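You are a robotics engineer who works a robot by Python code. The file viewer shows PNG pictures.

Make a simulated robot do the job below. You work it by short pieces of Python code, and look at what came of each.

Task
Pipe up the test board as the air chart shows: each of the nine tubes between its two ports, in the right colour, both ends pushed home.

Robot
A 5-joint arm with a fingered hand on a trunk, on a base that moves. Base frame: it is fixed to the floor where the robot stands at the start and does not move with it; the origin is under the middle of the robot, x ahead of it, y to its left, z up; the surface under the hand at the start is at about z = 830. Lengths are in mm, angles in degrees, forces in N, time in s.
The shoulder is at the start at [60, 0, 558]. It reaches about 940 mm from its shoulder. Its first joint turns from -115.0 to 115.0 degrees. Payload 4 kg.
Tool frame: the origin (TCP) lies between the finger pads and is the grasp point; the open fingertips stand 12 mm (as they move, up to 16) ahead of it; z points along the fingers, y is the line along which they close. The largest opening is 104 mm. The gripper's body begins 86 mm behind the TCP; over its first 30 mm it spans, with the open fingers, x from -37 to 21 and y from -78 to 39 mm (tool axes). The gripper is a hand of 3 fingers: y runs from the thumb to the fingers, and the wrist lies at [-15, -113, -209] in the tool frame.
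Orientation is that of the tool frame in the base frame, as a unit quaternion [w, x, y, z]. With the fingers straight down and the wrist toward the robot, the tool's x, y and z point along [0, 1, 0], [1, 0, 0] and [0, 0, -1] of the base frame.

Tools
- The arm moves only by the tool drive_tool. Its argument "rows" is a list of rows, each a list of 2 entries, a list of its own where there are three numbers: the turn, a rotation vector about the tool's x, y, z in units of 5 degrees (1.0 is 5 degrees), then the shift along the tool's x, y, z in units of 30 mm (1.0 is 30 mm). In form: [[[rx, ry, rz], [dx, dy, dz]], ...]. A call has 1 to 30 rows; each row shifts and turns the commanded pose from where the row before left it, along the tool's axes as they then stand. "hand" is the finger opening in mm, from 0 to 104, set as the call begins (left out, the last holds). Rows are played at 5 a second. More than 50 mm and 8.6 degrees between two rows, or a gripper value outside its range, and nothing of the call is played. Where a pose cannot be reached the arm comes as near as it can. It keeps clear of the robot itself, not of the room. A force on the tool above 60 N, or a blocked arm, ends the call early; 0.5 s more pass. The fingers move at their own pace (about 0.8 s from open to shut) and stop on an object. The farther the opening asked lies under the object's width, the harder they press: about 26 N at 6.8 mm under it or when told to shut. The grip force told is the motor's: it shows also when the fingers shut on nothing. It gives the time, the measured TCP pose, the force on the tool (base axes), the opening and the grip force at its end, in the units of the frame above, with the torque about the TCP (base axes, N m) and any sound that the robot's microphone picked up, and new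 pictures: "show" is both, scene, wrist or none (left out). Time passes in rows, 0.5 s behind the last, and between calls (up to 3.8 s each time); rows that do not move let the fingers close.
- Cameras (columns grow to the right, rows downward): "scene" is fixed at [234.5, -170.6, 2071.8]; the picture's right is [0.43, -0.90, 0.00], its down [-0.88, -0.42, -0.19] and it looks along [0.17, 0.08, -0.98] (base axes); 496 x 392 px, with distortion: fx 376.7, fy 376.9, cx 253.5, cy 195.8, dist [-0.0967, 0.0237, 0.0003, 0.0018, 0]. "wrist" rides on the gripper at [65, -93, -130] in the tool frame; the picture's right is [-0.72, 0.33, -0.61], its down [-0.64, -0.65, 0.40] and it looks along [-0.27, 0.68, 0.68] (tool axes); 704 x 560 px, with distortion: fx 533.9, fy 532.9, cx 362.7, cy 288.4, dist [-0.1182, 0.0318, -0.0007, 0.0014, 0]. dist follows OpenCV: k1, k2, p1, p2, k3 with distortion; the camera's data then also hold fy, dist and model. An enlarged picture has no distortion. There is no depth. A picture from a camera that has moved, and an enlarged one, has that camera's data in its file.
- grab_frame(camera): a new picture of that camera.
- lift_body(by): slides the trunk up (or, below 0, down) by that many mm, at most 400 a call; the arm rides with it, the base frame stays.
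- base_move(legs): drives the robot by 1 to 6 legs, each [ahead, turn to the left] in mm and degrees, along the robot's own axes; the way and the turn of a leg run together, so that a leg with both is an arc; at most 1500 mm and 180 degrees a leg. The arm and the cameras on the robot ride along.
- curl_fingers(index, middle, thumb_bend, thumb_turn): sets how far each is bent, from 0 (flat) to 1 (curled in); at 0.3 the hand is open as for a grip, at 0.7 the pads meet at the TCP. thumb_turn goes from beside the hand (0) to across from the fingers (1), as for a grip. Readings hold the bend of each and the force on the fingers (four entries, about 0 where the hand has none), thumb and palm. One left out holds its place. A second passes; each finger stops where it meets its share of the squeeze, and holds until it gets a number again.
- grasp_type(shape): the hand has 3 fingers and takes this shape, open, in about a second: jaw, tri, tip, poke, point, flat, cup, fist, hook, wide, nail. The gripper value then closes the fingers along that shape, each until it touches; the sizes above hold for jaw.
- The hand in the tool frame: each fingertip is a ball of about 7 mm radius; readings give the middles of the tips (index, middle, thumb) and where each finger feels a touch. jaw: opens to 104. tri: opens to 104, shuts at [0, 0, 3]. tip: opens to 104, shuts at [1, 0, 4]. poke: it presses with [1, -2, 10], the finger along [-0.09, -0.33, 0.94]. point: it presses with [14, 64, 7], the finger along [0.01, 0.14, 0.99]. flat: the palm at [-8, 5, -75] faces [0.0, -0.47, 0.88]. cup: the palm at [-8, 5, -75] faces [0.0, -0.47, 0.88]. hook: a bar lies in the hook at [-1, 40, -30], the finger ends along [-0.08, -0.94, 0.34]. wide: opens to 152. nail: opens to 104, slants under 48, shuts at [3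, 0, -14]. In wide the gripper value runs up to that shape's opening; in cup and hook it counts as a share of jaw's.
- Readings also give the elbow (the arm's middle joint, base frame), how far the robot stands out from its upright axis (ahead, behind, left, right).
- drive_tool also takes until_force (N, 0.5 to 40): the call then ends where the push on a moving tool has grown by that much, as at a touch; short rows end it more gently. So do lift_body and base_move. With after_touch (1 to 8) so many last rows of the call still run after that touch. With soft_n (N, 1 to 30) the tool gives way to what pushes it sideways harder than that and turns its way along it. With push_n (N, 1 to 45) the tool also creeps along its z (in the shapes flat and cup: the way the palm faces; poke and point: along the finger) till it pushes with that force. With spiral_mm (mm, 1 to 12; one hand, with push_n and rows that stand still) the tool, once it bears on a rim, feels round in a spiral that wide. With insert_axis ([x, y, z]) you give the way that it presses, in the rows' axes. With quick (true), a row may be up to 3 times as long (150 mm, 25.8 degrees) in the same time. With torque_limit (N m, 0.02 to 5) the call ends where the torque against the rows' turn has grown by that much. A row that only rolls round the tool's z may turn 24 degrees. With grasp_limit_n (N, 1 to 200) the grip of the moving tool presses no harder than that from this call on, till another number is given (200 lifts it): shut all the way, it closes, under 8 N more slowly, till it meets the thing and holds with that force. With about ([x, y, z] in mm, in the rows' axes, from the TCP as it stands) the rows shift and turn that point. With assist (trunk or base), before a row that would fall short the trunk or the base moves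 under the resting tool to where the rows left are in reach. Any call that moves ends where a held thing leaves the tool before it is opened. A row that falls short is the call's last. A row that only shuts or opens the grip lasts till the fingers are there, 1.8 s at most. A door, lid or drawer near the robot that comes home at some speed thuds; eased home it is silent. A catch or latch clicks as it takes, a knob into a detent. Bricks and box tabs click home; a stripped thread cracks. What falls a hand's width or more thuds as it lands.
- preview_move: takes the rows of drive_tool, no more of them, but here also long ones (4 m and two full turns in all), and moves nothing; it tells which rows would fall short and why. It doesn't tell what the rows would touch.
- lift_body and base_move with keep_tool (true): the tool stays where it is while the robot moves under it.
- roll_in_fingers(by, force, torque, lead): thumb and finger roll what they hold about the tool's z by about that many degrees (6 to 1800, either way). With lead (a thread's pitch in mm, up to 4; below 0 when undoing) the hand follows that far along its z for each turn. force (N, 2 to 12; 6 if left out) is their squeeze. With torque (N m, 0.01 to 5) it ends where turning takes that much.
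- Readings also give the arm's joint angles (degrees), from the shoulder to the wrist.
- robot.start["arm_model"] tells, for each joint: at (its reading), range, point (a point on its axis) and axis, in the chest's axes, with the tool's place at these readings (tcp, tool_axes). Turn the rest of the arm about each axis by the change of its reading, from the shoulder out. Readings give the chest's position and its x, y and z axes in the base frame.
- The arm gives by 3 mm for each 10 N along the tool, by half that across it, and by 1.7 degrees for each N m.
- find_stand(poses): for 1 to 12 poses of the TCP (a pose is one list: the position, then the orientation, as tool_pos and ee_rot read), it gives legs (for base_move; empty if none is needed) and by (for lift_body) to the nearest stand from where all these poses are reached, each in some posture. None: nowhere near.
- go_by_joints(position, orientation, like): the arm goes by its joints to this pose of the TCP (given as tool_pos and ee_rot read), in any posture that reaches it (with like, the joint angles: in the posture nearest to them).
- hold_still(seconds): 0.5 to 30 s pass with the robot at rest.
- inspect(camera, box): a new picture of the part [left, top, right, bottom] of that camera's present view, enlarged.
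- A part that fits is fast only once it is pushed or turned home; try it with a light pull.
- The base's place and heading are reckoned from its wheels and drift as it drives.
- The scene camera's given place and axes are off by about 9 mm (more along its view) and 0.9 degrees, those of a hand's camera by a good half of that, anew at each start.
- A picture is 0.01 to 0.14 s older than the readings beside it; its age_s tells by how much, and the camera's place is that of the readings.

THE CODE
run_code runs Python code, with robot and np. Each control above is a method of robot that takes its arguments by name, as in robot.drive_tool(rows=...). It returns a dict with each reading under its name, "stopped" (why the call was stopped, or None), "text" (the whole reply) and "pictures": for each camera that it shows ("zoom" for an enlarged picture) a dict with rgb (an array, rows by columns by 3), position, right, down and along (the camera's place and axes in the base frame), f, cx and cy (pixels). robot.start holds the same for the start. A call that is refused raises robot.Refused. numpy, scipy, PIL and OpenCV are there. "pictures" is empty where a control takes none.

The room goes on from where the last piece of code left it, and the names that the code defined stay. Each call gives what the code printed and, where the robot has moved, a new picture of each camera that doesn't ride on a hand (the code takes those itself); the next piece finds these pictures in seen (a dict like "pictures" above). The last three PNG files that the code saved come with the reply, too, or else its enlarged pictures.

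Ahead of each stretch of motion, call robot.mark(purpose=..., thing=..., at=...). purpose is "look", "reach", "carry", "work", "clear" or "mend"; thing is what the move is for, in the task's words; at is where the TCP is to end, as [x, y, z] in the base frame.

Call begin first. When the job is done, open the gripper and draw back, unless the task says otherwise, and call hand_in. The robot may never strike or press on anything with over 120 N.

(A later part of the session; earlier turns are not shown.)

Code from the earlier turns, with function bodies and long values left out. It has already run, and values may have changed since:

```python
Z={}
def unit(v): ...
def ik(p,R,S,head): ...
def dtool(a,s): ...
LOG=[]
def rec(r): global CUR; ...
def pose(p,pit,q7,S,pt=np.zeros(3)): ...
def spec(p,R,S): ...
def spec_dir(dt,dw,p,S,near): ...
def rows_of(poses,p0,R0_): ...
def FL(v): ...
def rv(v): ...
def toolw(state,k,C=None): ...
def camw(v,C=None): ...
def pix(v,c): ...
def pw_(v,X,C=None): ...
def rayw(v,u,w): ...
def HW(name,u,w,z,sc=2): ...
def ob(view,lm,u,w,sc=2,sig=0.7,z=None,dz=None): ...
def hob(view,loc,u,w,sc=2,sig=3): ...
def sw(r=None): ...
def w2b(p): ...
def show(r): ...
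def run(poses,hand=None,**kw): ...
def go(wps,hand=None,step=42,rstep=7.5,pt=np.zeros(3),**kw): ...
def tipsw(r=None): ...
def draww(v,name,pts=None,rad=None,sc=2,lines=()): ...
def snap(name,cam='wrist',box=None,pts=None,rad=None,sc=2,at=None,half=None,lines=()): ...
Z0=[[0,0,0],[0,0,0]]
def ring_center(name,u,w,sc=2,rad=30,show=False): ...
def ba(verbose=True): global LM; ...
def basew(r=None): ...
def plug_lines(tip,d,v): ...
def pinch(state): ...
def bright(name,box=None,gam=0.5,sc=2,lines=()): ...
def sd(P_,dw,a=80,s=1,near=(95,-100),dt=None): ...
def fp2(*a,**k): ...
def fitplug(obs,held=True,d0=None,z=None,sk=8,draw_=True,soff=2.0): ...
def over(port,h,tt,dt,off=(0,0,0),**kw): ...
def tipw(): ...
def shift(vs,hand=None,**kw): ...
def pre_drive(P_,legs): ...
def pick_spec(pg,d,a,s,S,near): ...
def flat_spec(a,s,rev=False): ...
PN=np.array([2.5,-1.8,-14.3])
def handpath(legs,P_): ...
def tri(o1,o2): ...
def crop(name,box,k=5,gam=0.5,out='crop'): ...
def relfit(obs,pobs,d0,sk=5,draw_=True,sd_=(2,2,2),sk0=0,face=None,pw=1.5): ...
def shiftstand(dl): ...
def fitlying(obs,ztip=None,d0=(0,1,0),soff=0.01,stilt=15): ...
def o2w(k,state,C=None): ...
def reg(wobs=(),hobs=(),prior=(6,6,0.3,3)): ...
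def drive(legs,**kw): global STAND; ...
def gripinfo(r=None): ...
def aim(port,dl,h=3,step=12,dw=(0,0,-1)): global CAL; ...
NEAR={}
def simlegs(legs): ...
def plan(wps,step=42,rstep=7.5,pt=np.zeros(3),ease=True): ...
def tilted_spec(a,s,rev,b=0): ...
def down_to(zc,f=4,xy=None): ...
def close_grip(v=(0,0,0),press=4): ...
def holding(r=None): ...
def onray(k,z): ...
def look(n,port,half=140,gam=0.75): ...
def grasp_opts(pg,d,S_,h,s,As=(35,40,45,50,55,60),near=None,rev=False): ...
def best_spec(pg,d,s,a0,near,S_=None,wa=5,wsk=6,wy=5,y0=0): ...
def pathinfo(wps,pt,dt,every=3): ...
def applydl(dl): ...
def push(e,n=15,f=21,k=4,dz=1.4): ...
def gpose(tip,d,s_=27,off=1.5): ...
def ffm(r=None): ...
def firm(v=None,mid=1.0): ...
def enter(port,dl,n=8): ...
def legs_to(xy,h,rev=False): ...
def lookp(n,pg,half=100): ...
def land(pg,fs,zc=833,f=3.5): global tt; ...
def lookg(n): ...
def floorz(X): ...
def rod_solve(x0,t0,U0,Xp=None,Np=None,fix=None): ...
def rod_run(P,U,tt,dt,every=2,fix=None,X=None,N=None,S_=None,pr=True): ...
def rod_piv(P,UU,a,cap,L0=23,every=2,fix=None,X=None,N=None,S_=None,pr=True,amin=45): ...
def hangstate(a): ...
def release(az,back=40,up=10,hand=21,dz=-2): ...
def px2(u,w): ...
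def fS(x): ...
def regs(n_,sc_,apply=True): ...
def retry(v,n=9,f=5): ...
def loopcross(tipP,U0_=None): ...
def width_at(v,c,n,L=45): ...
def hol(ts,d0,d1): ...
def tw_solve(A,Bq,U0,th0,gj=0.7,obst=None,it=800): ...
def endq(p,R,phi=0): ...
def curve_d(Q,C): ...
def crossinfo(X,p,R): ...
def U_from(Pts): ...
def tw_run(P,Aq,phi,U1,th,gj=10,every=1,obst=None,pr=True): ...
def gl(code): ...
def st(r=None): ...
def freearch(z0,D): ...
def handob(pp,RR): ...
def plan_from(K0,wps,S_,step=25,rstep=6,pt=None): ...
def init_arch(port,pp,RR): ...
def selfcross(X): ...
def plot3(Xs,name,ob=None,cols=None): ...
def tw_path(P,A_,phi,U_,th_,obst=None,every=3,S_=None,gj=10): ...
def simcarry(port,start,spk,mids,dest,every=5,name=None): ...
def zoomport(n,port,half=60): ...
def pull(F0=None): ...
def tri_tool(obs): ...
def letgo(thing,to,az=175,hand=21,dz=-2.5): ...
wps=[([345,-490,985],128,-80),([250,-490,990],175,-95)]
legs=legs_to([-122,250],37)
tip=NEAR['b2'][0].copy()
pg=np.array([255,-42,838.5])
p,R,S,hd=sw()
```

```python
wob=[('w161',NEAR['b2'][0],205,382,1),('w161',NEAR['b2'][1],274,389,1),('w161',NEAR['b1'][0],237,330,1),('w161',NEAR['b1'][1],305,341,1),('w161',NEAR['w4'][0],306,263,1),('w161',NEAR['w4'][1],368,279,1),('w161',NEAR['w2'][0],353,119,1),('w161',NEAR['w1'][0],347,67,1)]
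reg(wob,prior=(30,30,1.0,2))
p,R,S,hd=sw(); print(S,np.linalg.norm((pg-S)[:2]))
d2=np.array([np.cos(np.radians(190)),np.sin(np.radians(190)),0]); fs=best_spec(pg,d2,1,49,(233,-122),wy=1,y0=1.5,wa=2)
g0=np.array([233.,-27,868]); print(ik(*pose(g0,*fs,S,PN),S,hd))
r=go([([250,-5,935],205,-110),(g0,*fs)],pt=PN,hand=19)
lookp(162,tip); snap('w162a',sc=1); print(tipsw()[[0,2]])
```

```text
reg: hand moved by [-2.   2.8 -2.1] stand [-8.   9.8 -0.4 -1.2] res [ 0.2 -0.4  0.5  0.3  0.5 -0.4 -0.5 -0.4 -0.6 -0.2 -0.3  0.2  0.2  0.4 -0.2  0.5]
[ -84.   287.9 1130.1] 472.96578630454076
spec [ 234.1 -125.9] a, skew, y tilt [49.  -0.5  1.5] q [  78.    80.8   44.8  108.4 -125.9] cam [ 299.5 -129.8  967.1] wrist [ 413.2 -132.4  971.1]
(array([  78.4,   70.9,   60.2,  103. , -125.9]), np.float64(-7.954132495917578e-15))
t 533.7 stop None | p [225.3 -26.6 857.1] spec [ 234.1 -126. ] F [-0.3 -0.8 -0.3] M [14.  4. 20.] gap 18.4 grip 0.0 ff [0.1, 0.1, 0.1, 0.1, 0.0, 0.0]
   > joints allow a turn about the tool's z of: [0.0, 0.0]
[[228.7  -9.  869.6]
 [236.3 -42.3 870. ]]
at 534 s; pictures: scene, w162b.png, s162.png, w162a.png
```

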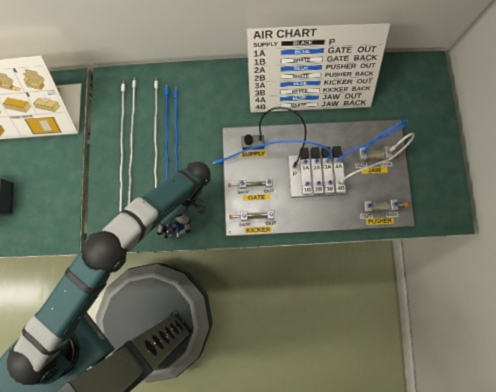

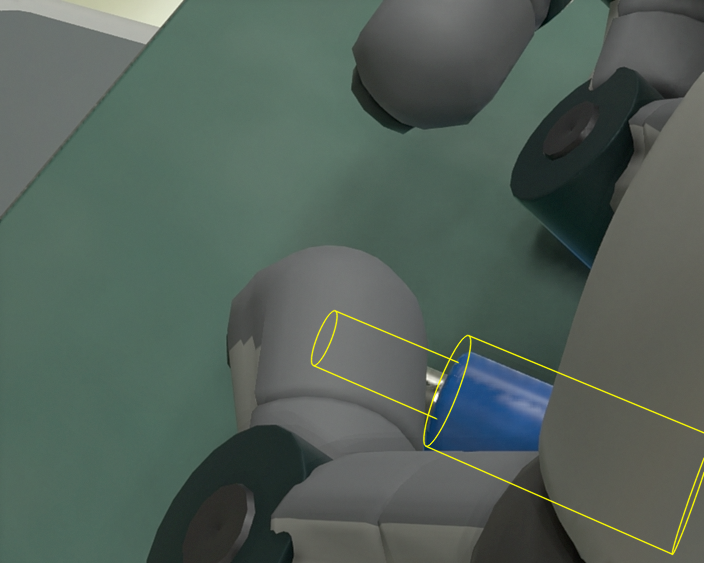

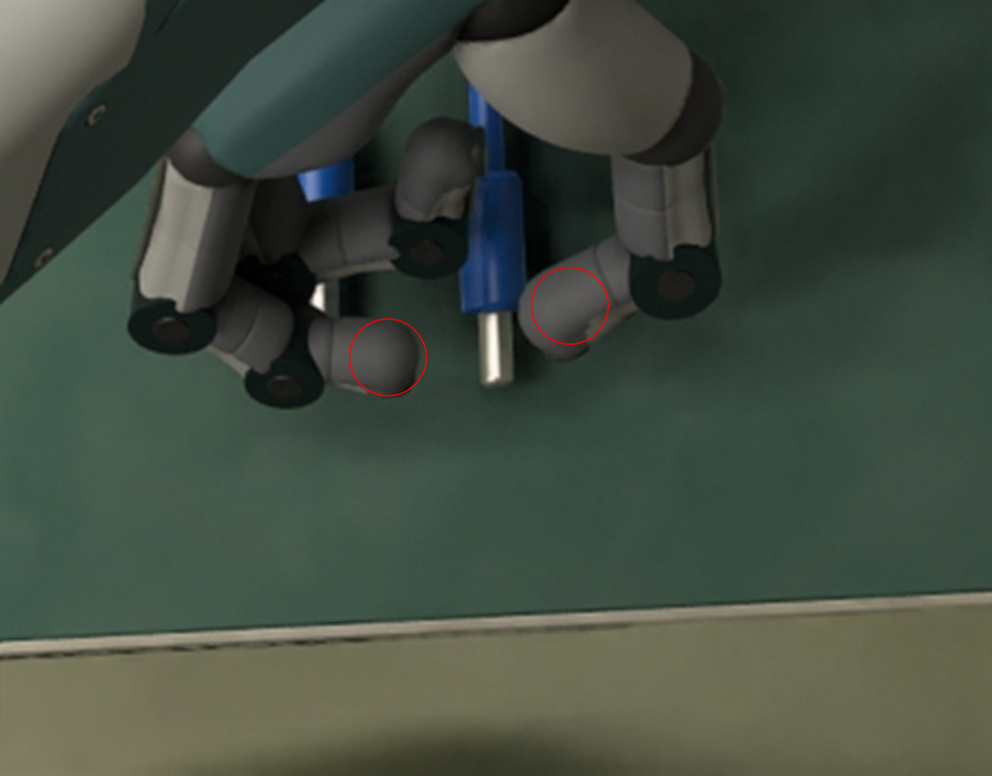

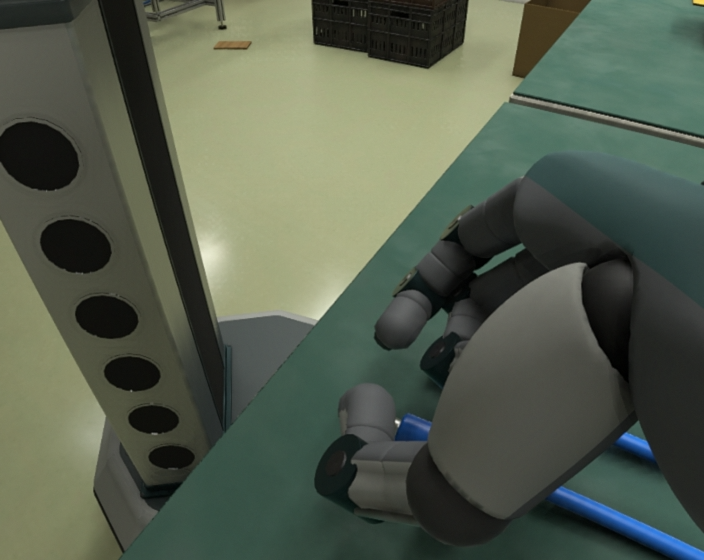

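```python
applydl([-0.4,1.5,0]); tt=PN.copy()
r=go([([233.7,-29.6,852],*fs),([233.7,-29.6,841.5],*fs)],pt=PN,step=7,until_force=3.5); g=tipw(); print(g)
if not r['stopped']:
    r=shift([np.array(x)-g for x in ([233.8,-33,841.3],[234.2,-38,841],[235,-45,841],[236.5,-53,841],[238,-52,841.5],[242,-46,842.5])],until_force=5)
lookg(163)
```

```text
t 535.6 stop stopped in row 6: the force on the tool changed by as much as was asked; the commanded pose now lies on the row's line, as far along as the tool got | p [226.1 -27.9 832.6] spec [ 234.1 -126. ] F [ 0.  -0.1  1.2] M [53. -6. 40.] gap 18.4 grip 0.0 ff [0.0, 1.9, 0.0, 0.1, 0.0, 0.0]
   > touch: [-, [-11.9, 33.3, -26.0], -]
   > joints allow a turn about the tool's z of: [0.0, 0.0]
   > stopped in row 6: the force on the tool changed by as much as was asked; the commanded pose now lies on the row's line, as far along as the tool got
[233.8 -28.8 844.9]
at 536 s; pictures: scene, w163b.png, s163.png
```

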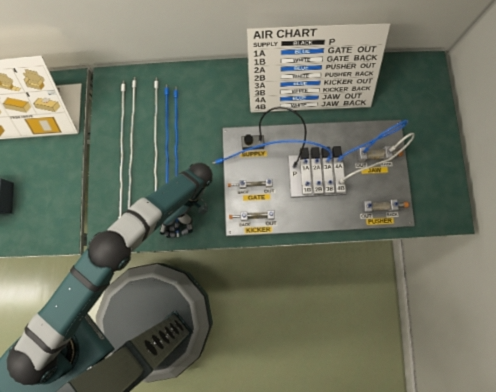

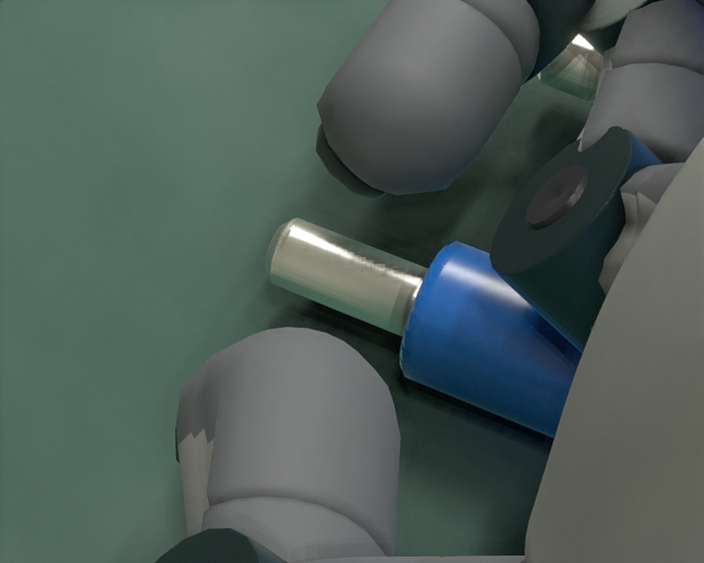

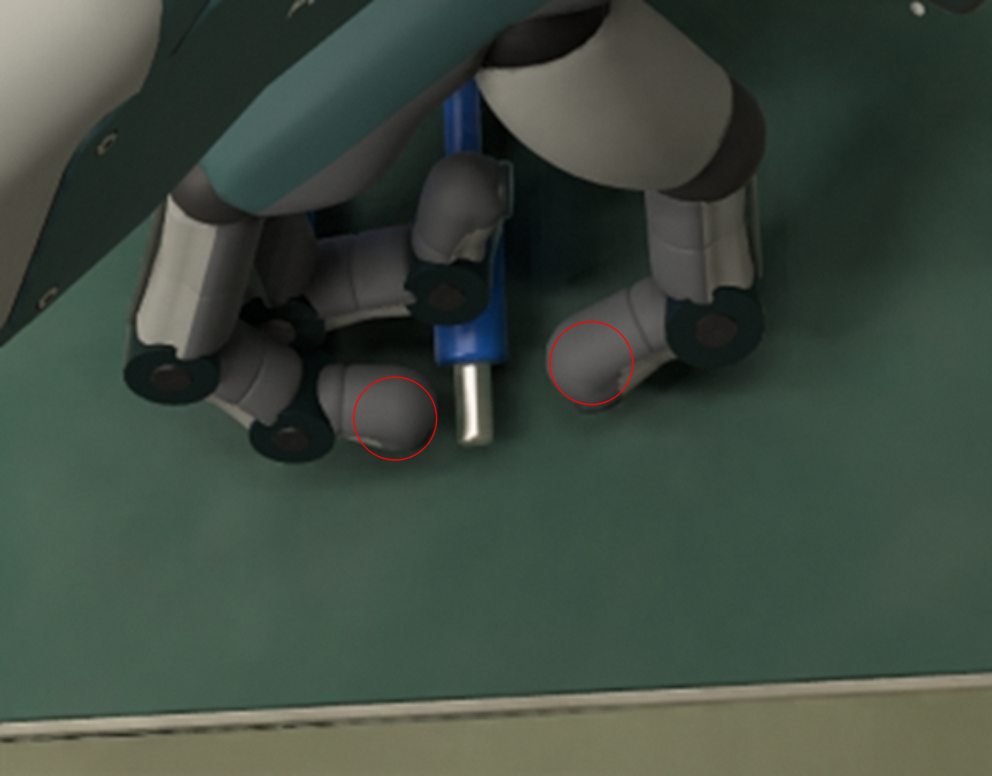

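```python
g=tipw()
r=shift([np.array(x)-g for x in ([233.3,-31,845.7],[233.3,-34,844.5],[233.5,-36.5,842.3],[234,-40,841.2],[235,-46,841],[236.5,-53,841],[238,-52,841.5],[242,-46,842.5])],until_force=5)
lookg(164)
```

```text
t 537.2 stop stopped in row 4: the force on the tool changed by as much as was asked; the commanded pose now lies on the row's line, as far along as the tool got | p [224.6 -35.3 830.5] spec [ 233.9 -126.1] F [ 0.2 -0.2  4.3] M [ 46. -82.   0.] gap 18.5 grip 0.1 ff [0.0, 4.3, 0.1, 0.0, 0.0, 0.0]
   > touch: [-, [-15.4, 7.0, -25.2], -]
   > joints allow a turn about the tool's z of: [0.0, 0.0]
   > stopped in row 4: the force on the tool changed by as much as was asked; the commanded pose now lies on the row's line, as far along as the tool got
at 537 s; pictures: scene, w164b.png, s164.png
```

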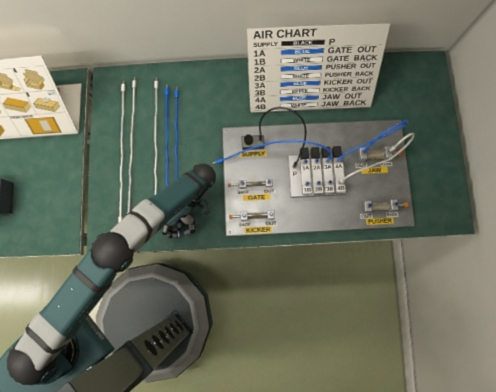

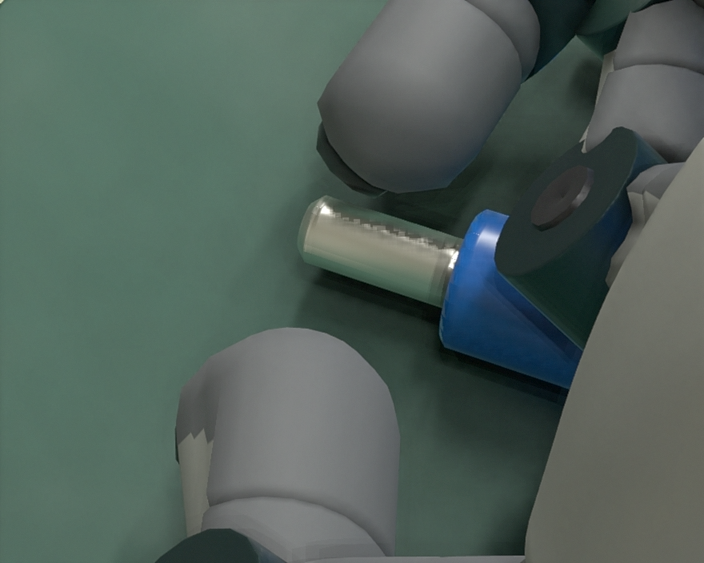

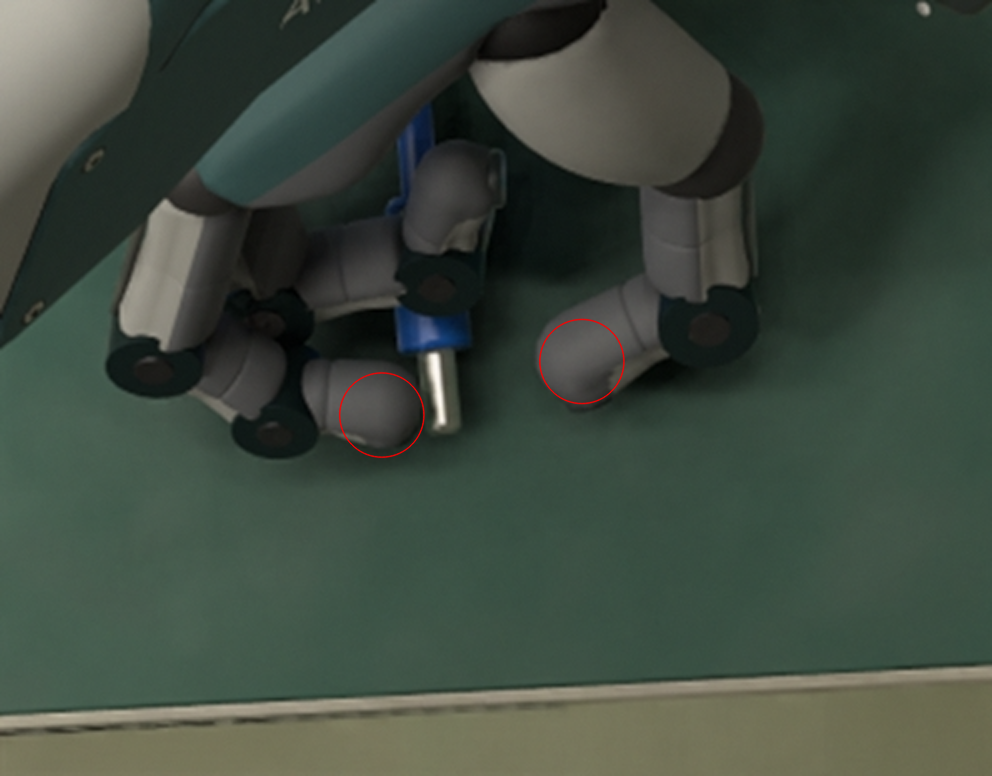

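```python
g=tipw(); print(g)
r=shift([[0,-2,1.2],[0.5,-7,1.3],[1.5,-13,1.3],[2.5,-18,1.3],[5,-17,4],[12,-12,5]],until_force=6)
lookg(165)
```

```text
[232.3 -36.4 842.9]
t 539.6 stop None | p [236.8 -46.6 836.2] spec [ 233.9 -126. ] F [ 0.4  0.5 -0.2] M [-9.  5. 20.] gap 18.2 grip 0.1 ff [0.0, 0.0, 0.0, 0.0, 0.0, 0.1]
   > joints allow a turn about the tool's z of: [0.0, 0.0]
at 540 s; pictures: scene, w165b.png, s165.png
```

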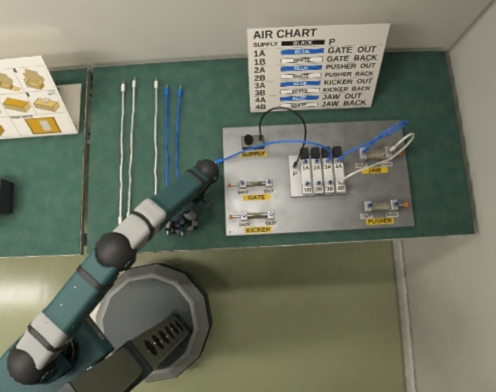

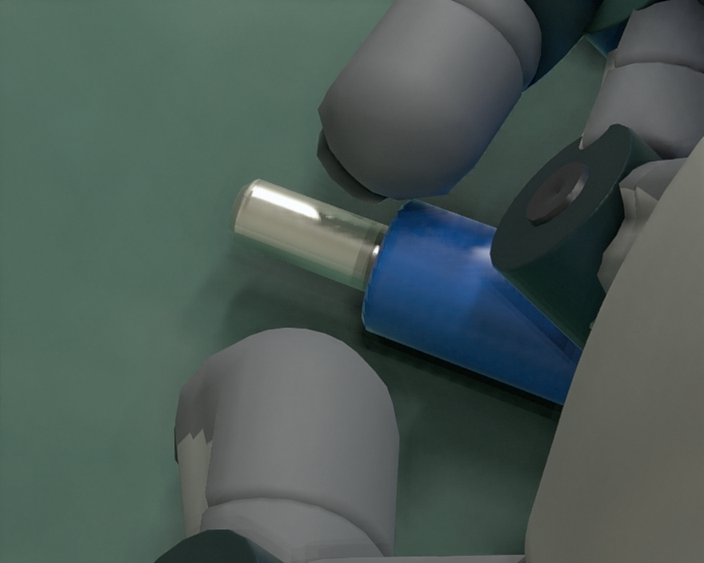

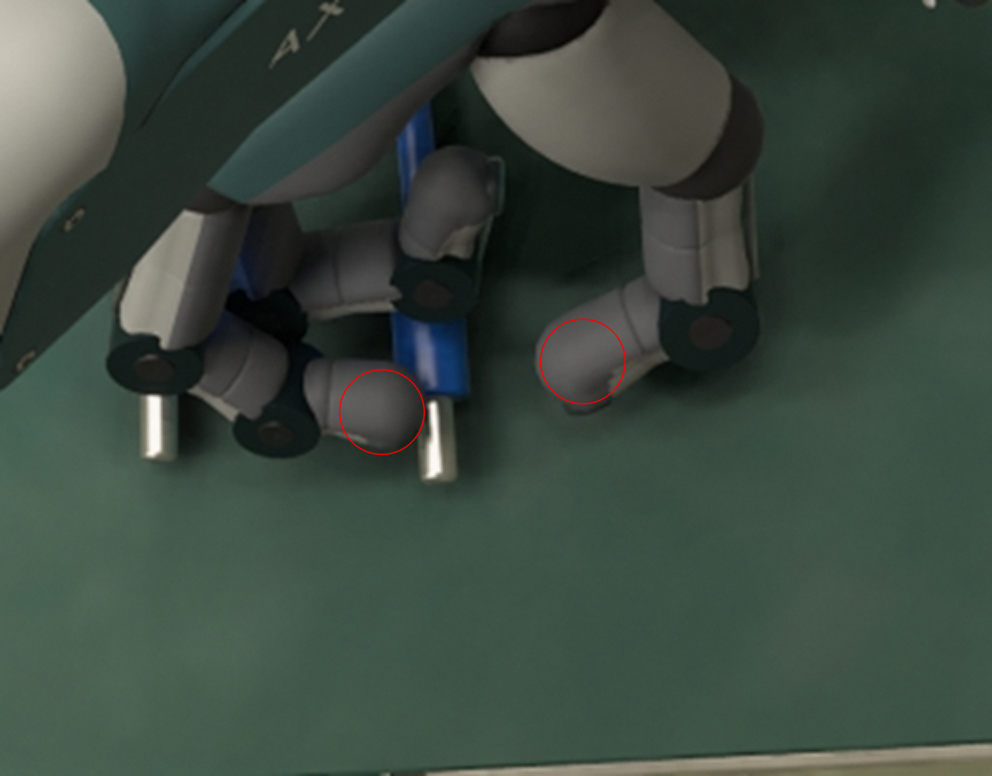

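```python
tip=HW('s165',440,481,837,2); d=unit(tip-HW('s165',413,140,836,2)); d[2]=0; d=unit(d); print(tip,np.degrees(np.arctan2(d[1],d[0])),HW('s165',160,460,837,2))
pg=gpose(tip,d,29.5)+[0,-3.2,0]; print(pg,tipw())
r=go([([pg[0]-6,pg[1],849],*fs),([pg[0],pg[1],846.5],*fs)],pt=PN,step=7)
r=down_to(833,f=4,xy=pg); print(tipsw()[[0,2]],sw()[0]+sw()[1]@PN)
lookg(166)
```

```text
[230.  -36.3 837. ] -176.30456653965308 [235.9  10.2 837. ]
[259.4 -37.6 838.5] [244.5 -47.6 848.6]
t 540.7 stop None | p [251.4 -34.9 833.1] spec [ 234.1 -125.9] F [-0.2  0.5  0.5] M [-10. -18. -20.] gap 18.2 grip 0.1 ff [0.1, 0.0, 0.0, 0.0, 0.0, 0.0]
   > joints allow a turn about the tool's z of: [0.0, 0.0]
t 542.3 stop stopped in row 5: the force on the tool changed by as much as was asked; the commanded pose now lies on the row's line, as far along as the tool got | p [252.9 -38.7 825.9] spec [ 234.1 -125.9] F [0.2 0.4 1.9] M [ -6. -31.   0.] gap 19.4 grip 0.0 ff [0.0, 0.0, 0.0, 0.1, 0.2, 0.0]
   > joints allow a turn about the tool's z of: [0.0, 0.0]
   > stopped in row 5: the force on the tool changed by as much as was asked; the commanded pose now lies on the row's line, as far along as the tool got
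[[256.1 -21.1 837.7]
 [264.3 -55.3 838.6]] [260.6 -39.5 838.3]
at 542 s; pictures: scene, w166b.png, s166.png
```

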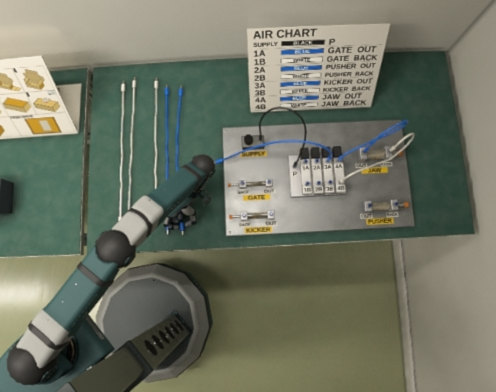

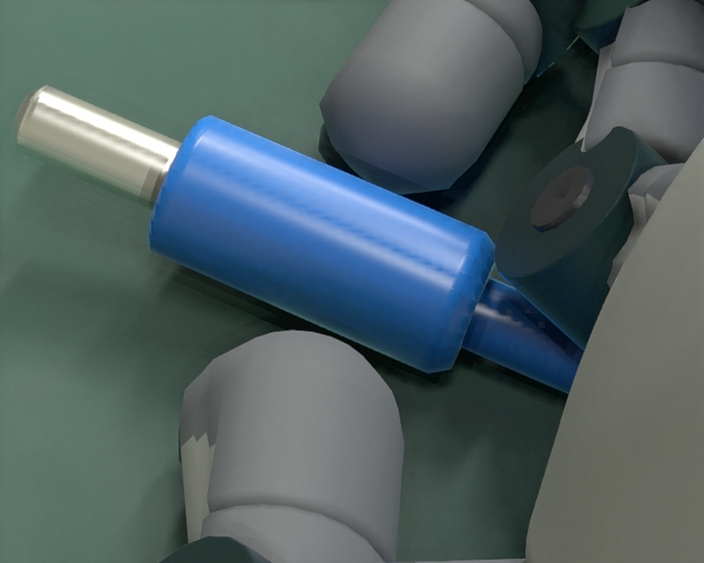

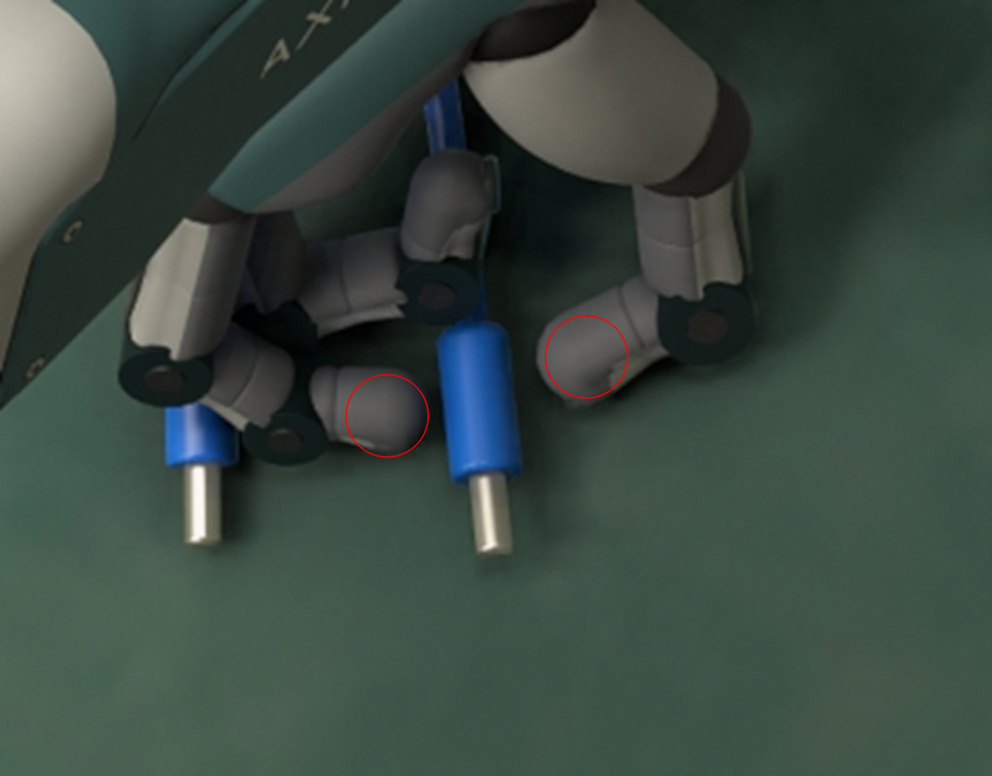

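```python
r=firm()
lookg(167)
```

```text
544.3 gap 5.7 grip 11.5 ff 10.6 10.9 balls 21.5 touch-centre [0.5 0.6 0.9]
544.8 gap 5.7 grip 11.6 ff 10.7 10.8 balls 21.5 touch-centre [-0.3  0.5  0.9]
545.4 gap 5.7 grip 11.7 ff 10.7 10.8 balls 21.5 touch-centre [0.4 0.6 0.8]
545.9 gap 5.7 grip 11.5 ff 10.7 10.8 balls 21.5 touch-centre [0.  0.4 0.8]
546.4 gap 5.7 grip 11.5 ff 10.6 10.9 balls 21.5 touch-centre [ 0.4 -0.1  0.4]
546.9 gap 5.7 grip 11.5 ff 10.7 10.8 balls 21.5 touch-centre [-0.2  0.2  1. ]
NOT FIRM
at 547 s; pictures: scene, w167b.png, s167.png
```

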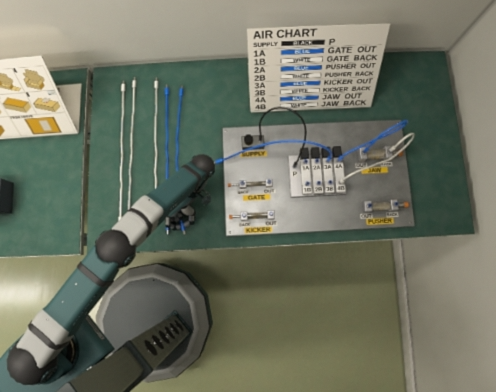

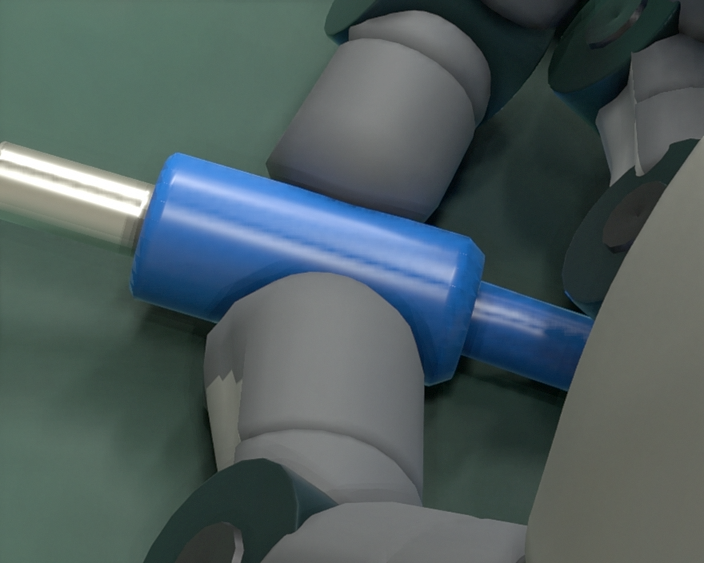

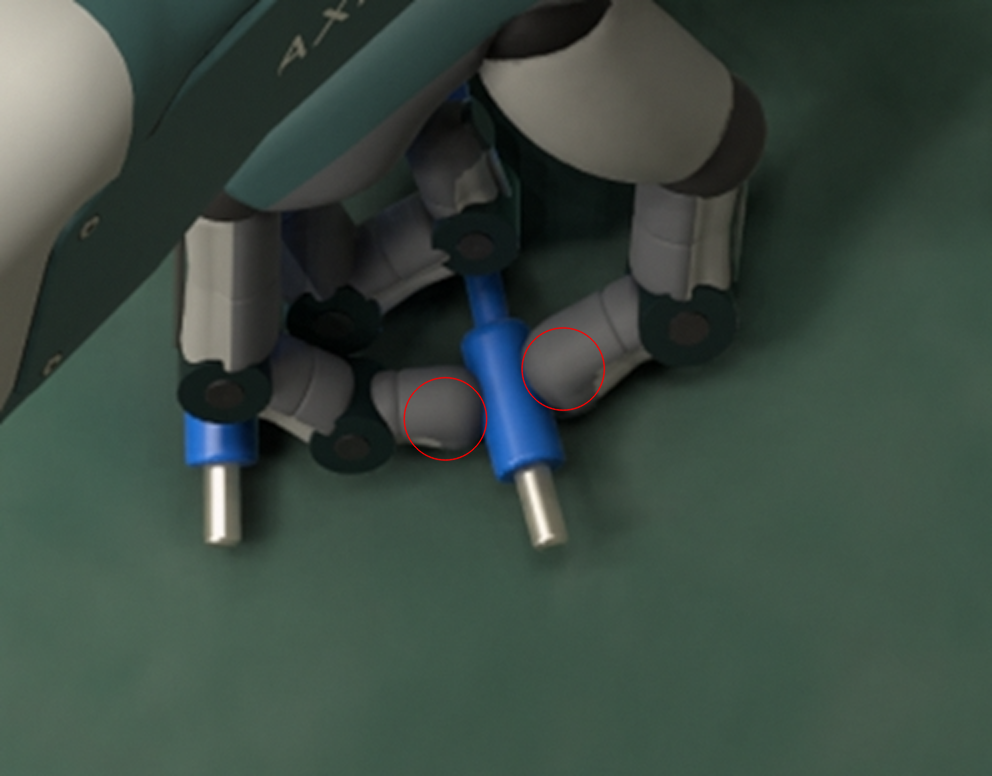

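```python
def firm(v=None,mid=1.0):
    if v is not None: r=shift([np.array(v,float)],hand=0,grasp_limit_n=200)
    else: r=rec(robot.drive_tool(rows=[Z0],hand=0,grasp_limit_n=200))
    gripinfo()
    for i in range(3):
        if ffm()>17.5 and CUR['grip_force']>22: break
        if ffm()>8 and CUR['grip_force']<13: break
        r=rec(robot.hold_still(seconds=0.5)); gripinfo()
    if ffm()>17.5 and CUR['grip_force']>22:
        r=rec(robot.curl_fingers(middle=mid)); gripinfo()
    else: print('NOT FIRM')
    return r
r=shift([[0,0,0.3],[0,0,0.3]],hand=13); gripinfo()
r=firm()
lookg(168)
```

```text
t 547.7 stop None | p [252.3 -36.6 826. ] spec [ 234.  -125.9] F [ 0.6 -0.3 -0.1] M [  8. -27. -10.] gap 11.5 grip 0.0 ff [0.1, 0.0, 0.0, 0.0, 0.3, 0.1]
   > touch: [-, -, [-1.1, -18.0, -6.5]]
   > joints allow a turn about the tool's z of: [0.0, 0.0]
547.7 gap 11.5 grip 0.0 ff 0.1 0.3 balls 28.5
548.8 gap 3.6 grip 11.6 ff 12.0 11.4 balls 21.9 touch-centre [ 0.9 -0.2  4.4]
NOT FIRM
at 549 s; pictures: scene, w168b.png, s168.png
```

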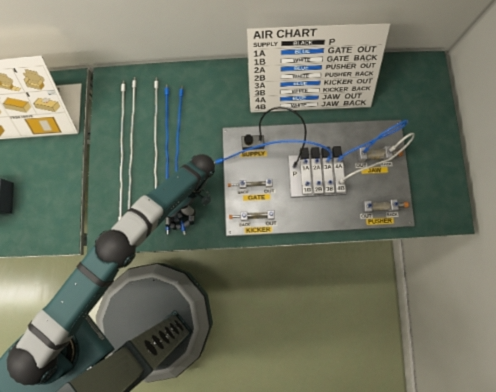

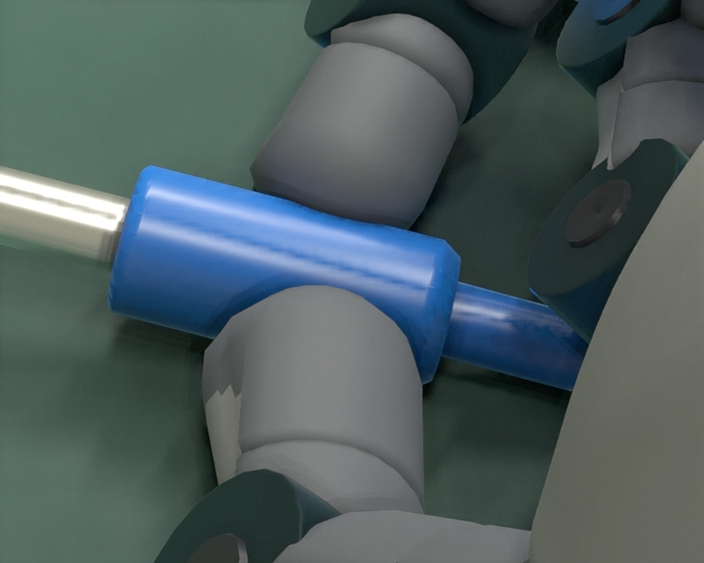

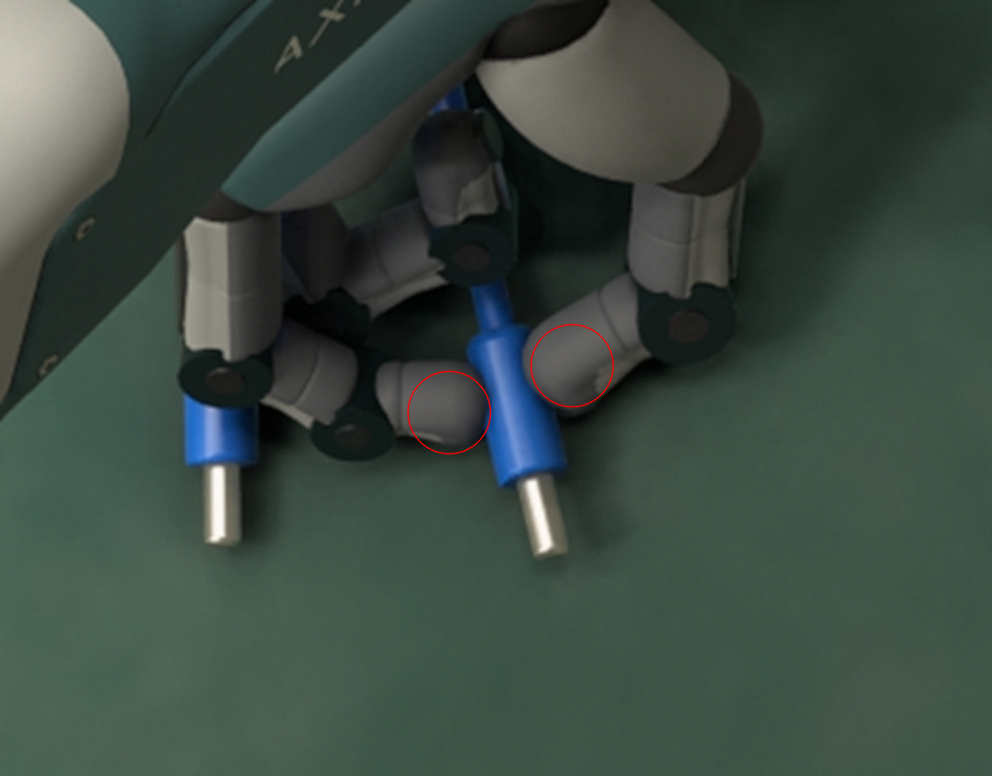

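```python
for i,l in enumerate(LOG):
    if i and l['grip_force']>10 and LOG[i-1]['grip_force']<2 and l['clock']>100:
        pr_=LOG[i-1]; print('---',i,'before: t',pr_['clock'],'gap',pr_['finger_gap'],pr_['shape'],'F',pr_['wrist_force'],'tips',pr_['fingertips'][0],pr_['fingertips'][2])
        for l2 in LOG[i:i+3]:
            if l2['grip_force']>5: print('     ',l2['clock'],l2['shape'],'gap',l2['finger_gap'],'grip',l2['grip_force'],l2['finger forces'][0],'Fz',l2['wrist_force'][2],l2['fingertips'][0],l2['fingertips'][2],l2.get('touch'))
```

```text
--- 32 before: t 111.2 gap 13.0 tip F [0.1, -0.1, -0.3] tips [-0.2, 13.3, 4.4] [0.2, -15.6, 2.5]
      112.3 tip gap 3.1 grip 25.7 0.0 Fz 3.3 [1.5, 2.3, 2.5] [0.7, -6.3, 1.5] None
--- 38 before: t 120.3 gap 12.2 nail F [0.6, 0.0, 2.6] tips [3.7, 11.7, -13.3] [2.7, -14.1, -15.7]
      121.1 nail gap 9.3 grip 21.5 20.2 Fz 1.9 [5.5, 10.7, -14.4] [2.9, -11.1, -16.0] [[4.2, 5.5, -8.6], None, [4.8, -5.8, -10.2]]
      122.4 nail gap 7.8 grip 11.8 9.4 Fz -0.5 [2.6, 11.1, -13.4] [2.9, -11.1, -16.0] [[3.9, 5.9, -11.3], None, [3.1, -4.9, -11.6]]
      122.7 nail gap 7.8 grip 11.6 9.5 Fz 0.0 [2.6, 11.1, -13.4] [2.9, -11.1, -16.0] [[3.1, 5.9, -10.8], None, [3.4, -5.2, -11.0]]
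--- 49 before: t 131.1 gap 17.5 nail F [0.5, 0.3, 1.2] tips [2.7, 16.5, -15.5] [3.0, -15.0, -16.5]
      132.0 nail gap 10.7 grip 20.4 10.7 Fz 1.3 [3.7, 10.1, -15.0] [3.3, -11.5, -16.3] [[3.9, 6.1, -12.9], None, [7.2, -6.2, -12.4]]
      132.6 nail gap 7.4 grip 16.7 11.9 Fz 2.4 [3.5, 9.9, -14.1] [3.3, -11.5, -16.3] [[3.9, 6.3, -13.1], None, [4.4, -5.7, -13.5]]
      133.1 nail gap 7.1 grip 26.0 21.1 Fz 1.8 [3.5, 9.9, -14.1] [3.3, -11.5, -16.3] [[4.2, 5.5, -11.5], None, [5.2, -5.6, -12.0]]
--- 81 before: t 195.9 gap 23.7 nail F [-1.2, 3.0, 7.7] tips [2.0, 20.2, -14.2] [3.4, -16.5, -16.7]
      197.0 nail gap 7.5 grip 26.4 15.2 Fz 6.1 [2.6, 9.3, -14.0] [3.6, -13.8, -16.5] [[4.0, 6.4, -8.7], None, [2.5, -9.6, -13.2]]
      197.5 nail gap 5.7 grip 25.9 25.9 Fz 6.3 [3.1, 9.4, -13.2] [2.7, -12.2, -15.8] [[5.9, 4.2, -8.5], None, [3.9, -7.5, -11.0]]
      202.4 nail gap 3.8 grip 17.2 24.1 Fz 0.2 [2.9, 7.5, -13.2] [3.3, -12.2, -15.0] [[2.5, 3.7, -11.3], None, [3.9, -6.8, -11.0]]
--- 90 before: t 226.7 gap 14.9 nail F [0.0, 0.6, 0.1] tips [3.4, 12.6, -14.9] [2.3, -13.6, -16.4]
      228.1 nail gap 7.2 grip 12.1 9.4 Fz 0.4 [3.2, 9.8, -13.8] [2.9, -11.2, -15.1] [[2.8, 6.2, -15.9], None, [2.5, -5.0, -17.9]]
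      232.8 nail gap 0.3 grip 22.0 0.0 Fz 0.2 [5.0, 4.3, -15.5] [3.6, -5.8, -16.8] [None, [-7.7, 3.3, -30.2], None]
      238.2 nail gap 0.1 grip 26.1 0.1 Fz -0.3 [3.7, 2.7, -14.4] [2.5, -5.9, -14.4] [None, [-9.3, 6.0, -28.6], None]
--- 106 before: t 264.9 gap 11.7 nail F [-0.9, -0.1, 2.8] tips [3.1, 11.4, -13.0] [2.1, -13.6, -14.8]
      266.4 nail gap 6.2 grip 16.9 11.1 Fz 3.1 [3.6, 9.5, -13.8] [2.8, -11.9, -14.5] [[4.4, 5.0, -13.9], None, [2.2, -8.1, -12.3]]
      266.9 nail gap 5.7 grip 26.3 21.2 Fz 3.8 [3.8, 8.2, -14.1] [2.8, -11.9, -14.5] [[1.9, 4.6, -12.2], None, [3.7, -7.8, -12.5]]
      267.4 nail gap 4.8 grip 11.2 22.3 Fz 1.6 [3.8, 8.2, -14.1] [2.8, -11.9, -14.5] [[2.8, 3.7, -12.3], None, [4.5, -7.2, -12.5]]
--- 129 before: t 300.3 gap 12.5 nail F [0.3, -0.1, 0.2] tips [3.1, 11.4, -13.7] [2.2, -15.0, -15.5]
      300.8 nail gap 8.0 grip 12.1 9.1 Fz 0.4 [3.1, 9.9, -14.5] [2.3, -13.2, -16.8] [[2.0, 4.3, -7.8], None, [1.3, -7.6, -10.3]]
      301.3 nail gap 6.4 grip 12.1 8.7 Fz 0.6 [4.3, 8.8, -14.4] [3.5, -13.4, -14.7] [[3.2, 4.0, -8.3], None, [1.4, -7.2, -9.4]]
      301.9 nail gap 6.3 grip 11.3 8.6 Fz 1.4 [4.3, 8.8, -14.4] [3.5, -13.4, -14.7] [[1.7, 4.2, -8.6], None, [1.7, -7.4, -9.6]]
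--- 136 before: t 305.5 gap 18.6 nail F [0.7, -1.3, 6.3] tips [2.6, 16.7, -13.8] [1.1, -16.4, -15.4]
      306.4 nail gap 9.3 grip 25.6 17.4 Fz 3.0 [3.0, 10.1, -14.8] [3.2, -11.7, -16.0] [[6.7, 5.5, -9.1], None, [2.5, -6.9, -12.6]]
      307.0 nail gap 6.4 grip 26.5 23.3 Fz 4.6 [2.7, 9.5, -13.2] [2.1, -10.4, -15.7] [[5.0, 4.7, -9.2], None, [3.9, -5.9, -10.7]]
      308.0 fingers gap 6.0 grip 23.8 23.4 Fz 3.6 [2.7, 9.5, -13.2] [2.1, -10.4, -15.7] [[4.6, 5.7, -10.2], None, [4.2, -5.8, -11.0]]
--- 153 before: t 343.1 gap 18.5 nail F [1.4, 2.8, 4.5] tips [3.7, 16.7, -13.3] [4.3, -17.8, -14.8]
      345.9 nail gap 10.4 grip 18.1 1.4 Fz 3.2 [3.3, 12.0, -12.8] [3.2, -12.2, -15.6] [[3.3, 6.1, -12.9], [-7.4, 1.9, -25.2], [0.3, -10.5, -14.3]]
      346.4 nail gap 6.5 grip 23.3 19.2 Fz 2.2 [2.6, 9.5, -13.9] [3.0, -12.1, -16.5] [[5.8, 5.3, -10.3], None, [2.8, -8.2, -12.0]]
      347.4 fingers gap 5.6 grip 21.9 20.8 Fz 1.6 [4.5, 8.7, -13.3] [3.0, -12.1, -16.5] [[6.1, 5.1, -9.1], None, [4.9, -7.8, -12.1]]
--- 172 before: t 401.6 gap 20.5 nail F [0.9, 1.0, 0.0] tips [2.3, 18.3, -13.1] [2.6, -19.0, -14.9]
      403.2 nail gap 4.4 grip 26.1 22.4 Fz 0.2 [4.1, 7.9, -13.5] [2.9, -12.5, -15.4] [[3.4, 4.0, -12.1], None, [5.1, -8.4, -11.6]]
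      405.6 nail gap 4.1 grip 26.0 25.4 Fz 17.3 [3.2, 8.1, -12.4] [-1.7, -11.6, -16.0] [[3.6, 3.9, -11.5], None, [2.2, -7.0, -10.6]]
      406.2 nail gap 3.6 grip 25.7 25.1 Fz 2.3 [3.5, 7.7, -13.1] [0.9, -12.2, -15.1] [[3.3, 4.4, -11.4], None, [3.8, -7.7, -11.8]]
--- 185 before: t 422.3 gap 13.3 nail F [0.7, 0.3, 4.7] tips [4.1, 12.0, -14.2] [2.6, -14.5, -15.0]
      422.8 nail gap 8.1 grip 26.1 19.6 Fz 2.8 [3.8, 8.7, -14.2] [2.5, -12.2, -15.9] [[5.0, 5.2, -10.0], None, [2.7, -6.9, -15.6]]
      423.8 fingers gap 5.5 grip 24.9 26.3 Fz 3.6 [3.8, 8.7, -14.2] [2.0, -12.0, -16.3] [[3.6, 5.9, -12.3], None, [2.6, -7.4, -13.6]]
      429.3 fingers gap 5.2 grip 21.4 21.5 Fz 0.0 [3.8, 8.7, -14.2] [3.3, -10.3, -15.6] [[3.9, 5.3, -13.8], None, [3.4, -7.1, -14.1]]
--- 214 before: t 480.6 gap 16.9 nail F [0.5, 0.5, 1.6] tips [3.1, 15.0, -14.4] [2.6, -15.5, -14.6]
      481.3 nail gap 10.3 grip 11.4 1.8 Fz 0.8 [3.7, 11.4, -13.8] [3.4, -11.8, -15.3] [[2.1, 5.5, -11.9], None, [0.6, -6.5, -14.3]]
      481.8 nail gap 6.8 grip 11.9 8.7 Fz 1.4 [3.0, 10.3, -14.7] [3.0, -11.6, -16.5] [[2.4, 5.0, -9.2], None, [3.7, -5.8, -12.1]]
      482.4 nail gap 6.7 grip 11.3 10.0 Fz 0.9 [4.1, 10.1, -13.0] [3.0, -11.6, -16.5] [[5.2, 5.2, -8.8], None, [3.6, -6.2, -11.1]]
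--- 221 before: t 485.3 gap 14.4 nail F [0.4, 0.5, 2.1] tips [4.4, 14.6, -13.0] [3.7, -14.7, -15.6]
      486.4 nail gap 6.2 grip 26.5 23.2 Fz 2.8 [2.7, 8.8, -12.7] [3.1, -10.4, -16.0] [[5.5, 5.3, -8.7], None, [4.7, -7.8, -10.9]]
      487.6 fingers gap 6.0 grip 23.6 23.1 Fz 3.3 [2.7, 8.8, -12.7] [3.1, -10.4, -16.0] [[4.5, 4.9, -10.3], None, [3.3, -7.0, -10.5]]
      493.3 fingers gap 4.9 grip 21.8 22.1 Fz -0.2 [3.6, 9.1, -14.4] [3.1, -10.9, -14.7] [[3.2, 4.1, -11.2], None, [3.8, -5.5, -11.5]]
--- 239 before: t 542.3 gap 19.4 nail F [0.0, 0.4, 1.9] tips [2.8, 17.1, -12.7] [2.3, -18.0, -15.5]
      544.3 nail gap 5.7 grip 11.5 10.6 Fz 1.2 [5.2, 8.7, -12.9] [2.5, -12.4, -15.7] [[5.6, 3.8, -12.4], None, [3.1, -6.4, -14.4]]
      544.8 nail gap 5.7 grip 11.6 10.7 Fz 0.0 [5.2, 8.7, -12.9] [2.5, -12.4, -15.7] [[4.5, 4.4, -12.4], None, [2.6, -7.2, -14.4]]
      545.4 nail gap 5.7 grip 11.7 10.7 Fz 1.1 [5.2, 8.7, -12.9] [2.5, -12.4, -15.7] [[5.0, 4.4, -12.9], None, [3.5, -7.0, -14.1]]
--- 246 before: t 547.7 gap 11.5 nail F [0.7, 0.0, -0.1] tips [5.2, 12.2, -12.7] [3.5, -16.1, -15.4]
      548.8 nail gap 3.6 grip 11.6 12.0 Fz 2.1 [5.7, 8.7, -13.7] [2.1, -12.9, -14.8] [[5.7, 3.6, -9.7], None, [4.0, -8.3, -10.1]]
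at 549 s; pictures: none, as the robot has not moved
```

```python
r=shift([[0,0,0],[-0.5,0,-1],[-1,0,-2],[-1,0,-3],[-1,0,-3]],hand=16); print(tipsw()[[0,2]])
r=firm()
lookg(169)
```

```text
t 550.6 stop None | p [251.7 -36.7 823.6] spec [ 234.  -125.7] F [ 0.2 -0.   3.8] M [ 20. -68.   0.] gap 15.0 grip 0.1 ff [2.2, 0.1, 0.0, 0.0, 4.2, 0.0]
   > touch: [[2.2, 3.8, -16.4], -, [1.3, -8.8, -14.5]]
   > joints allow a turn about the tool's z of: [0.0, 0.0]
[[257.2 -25.6 838.1]
 [263.1 -47.3 838.3]]
551.5 gap 9.5 grip 25.9 ff 20.6 23.1 balls 21.1 touch-centre [ 0.2 -1.5  4.3]
552.5 gap 5.3 grip 21.7 ff 21.4 22.0 balls 20.2 touch-centre [0.7 0.1 3.2]
at 553 s; pictures: scene, w169b.png, s169.png
```

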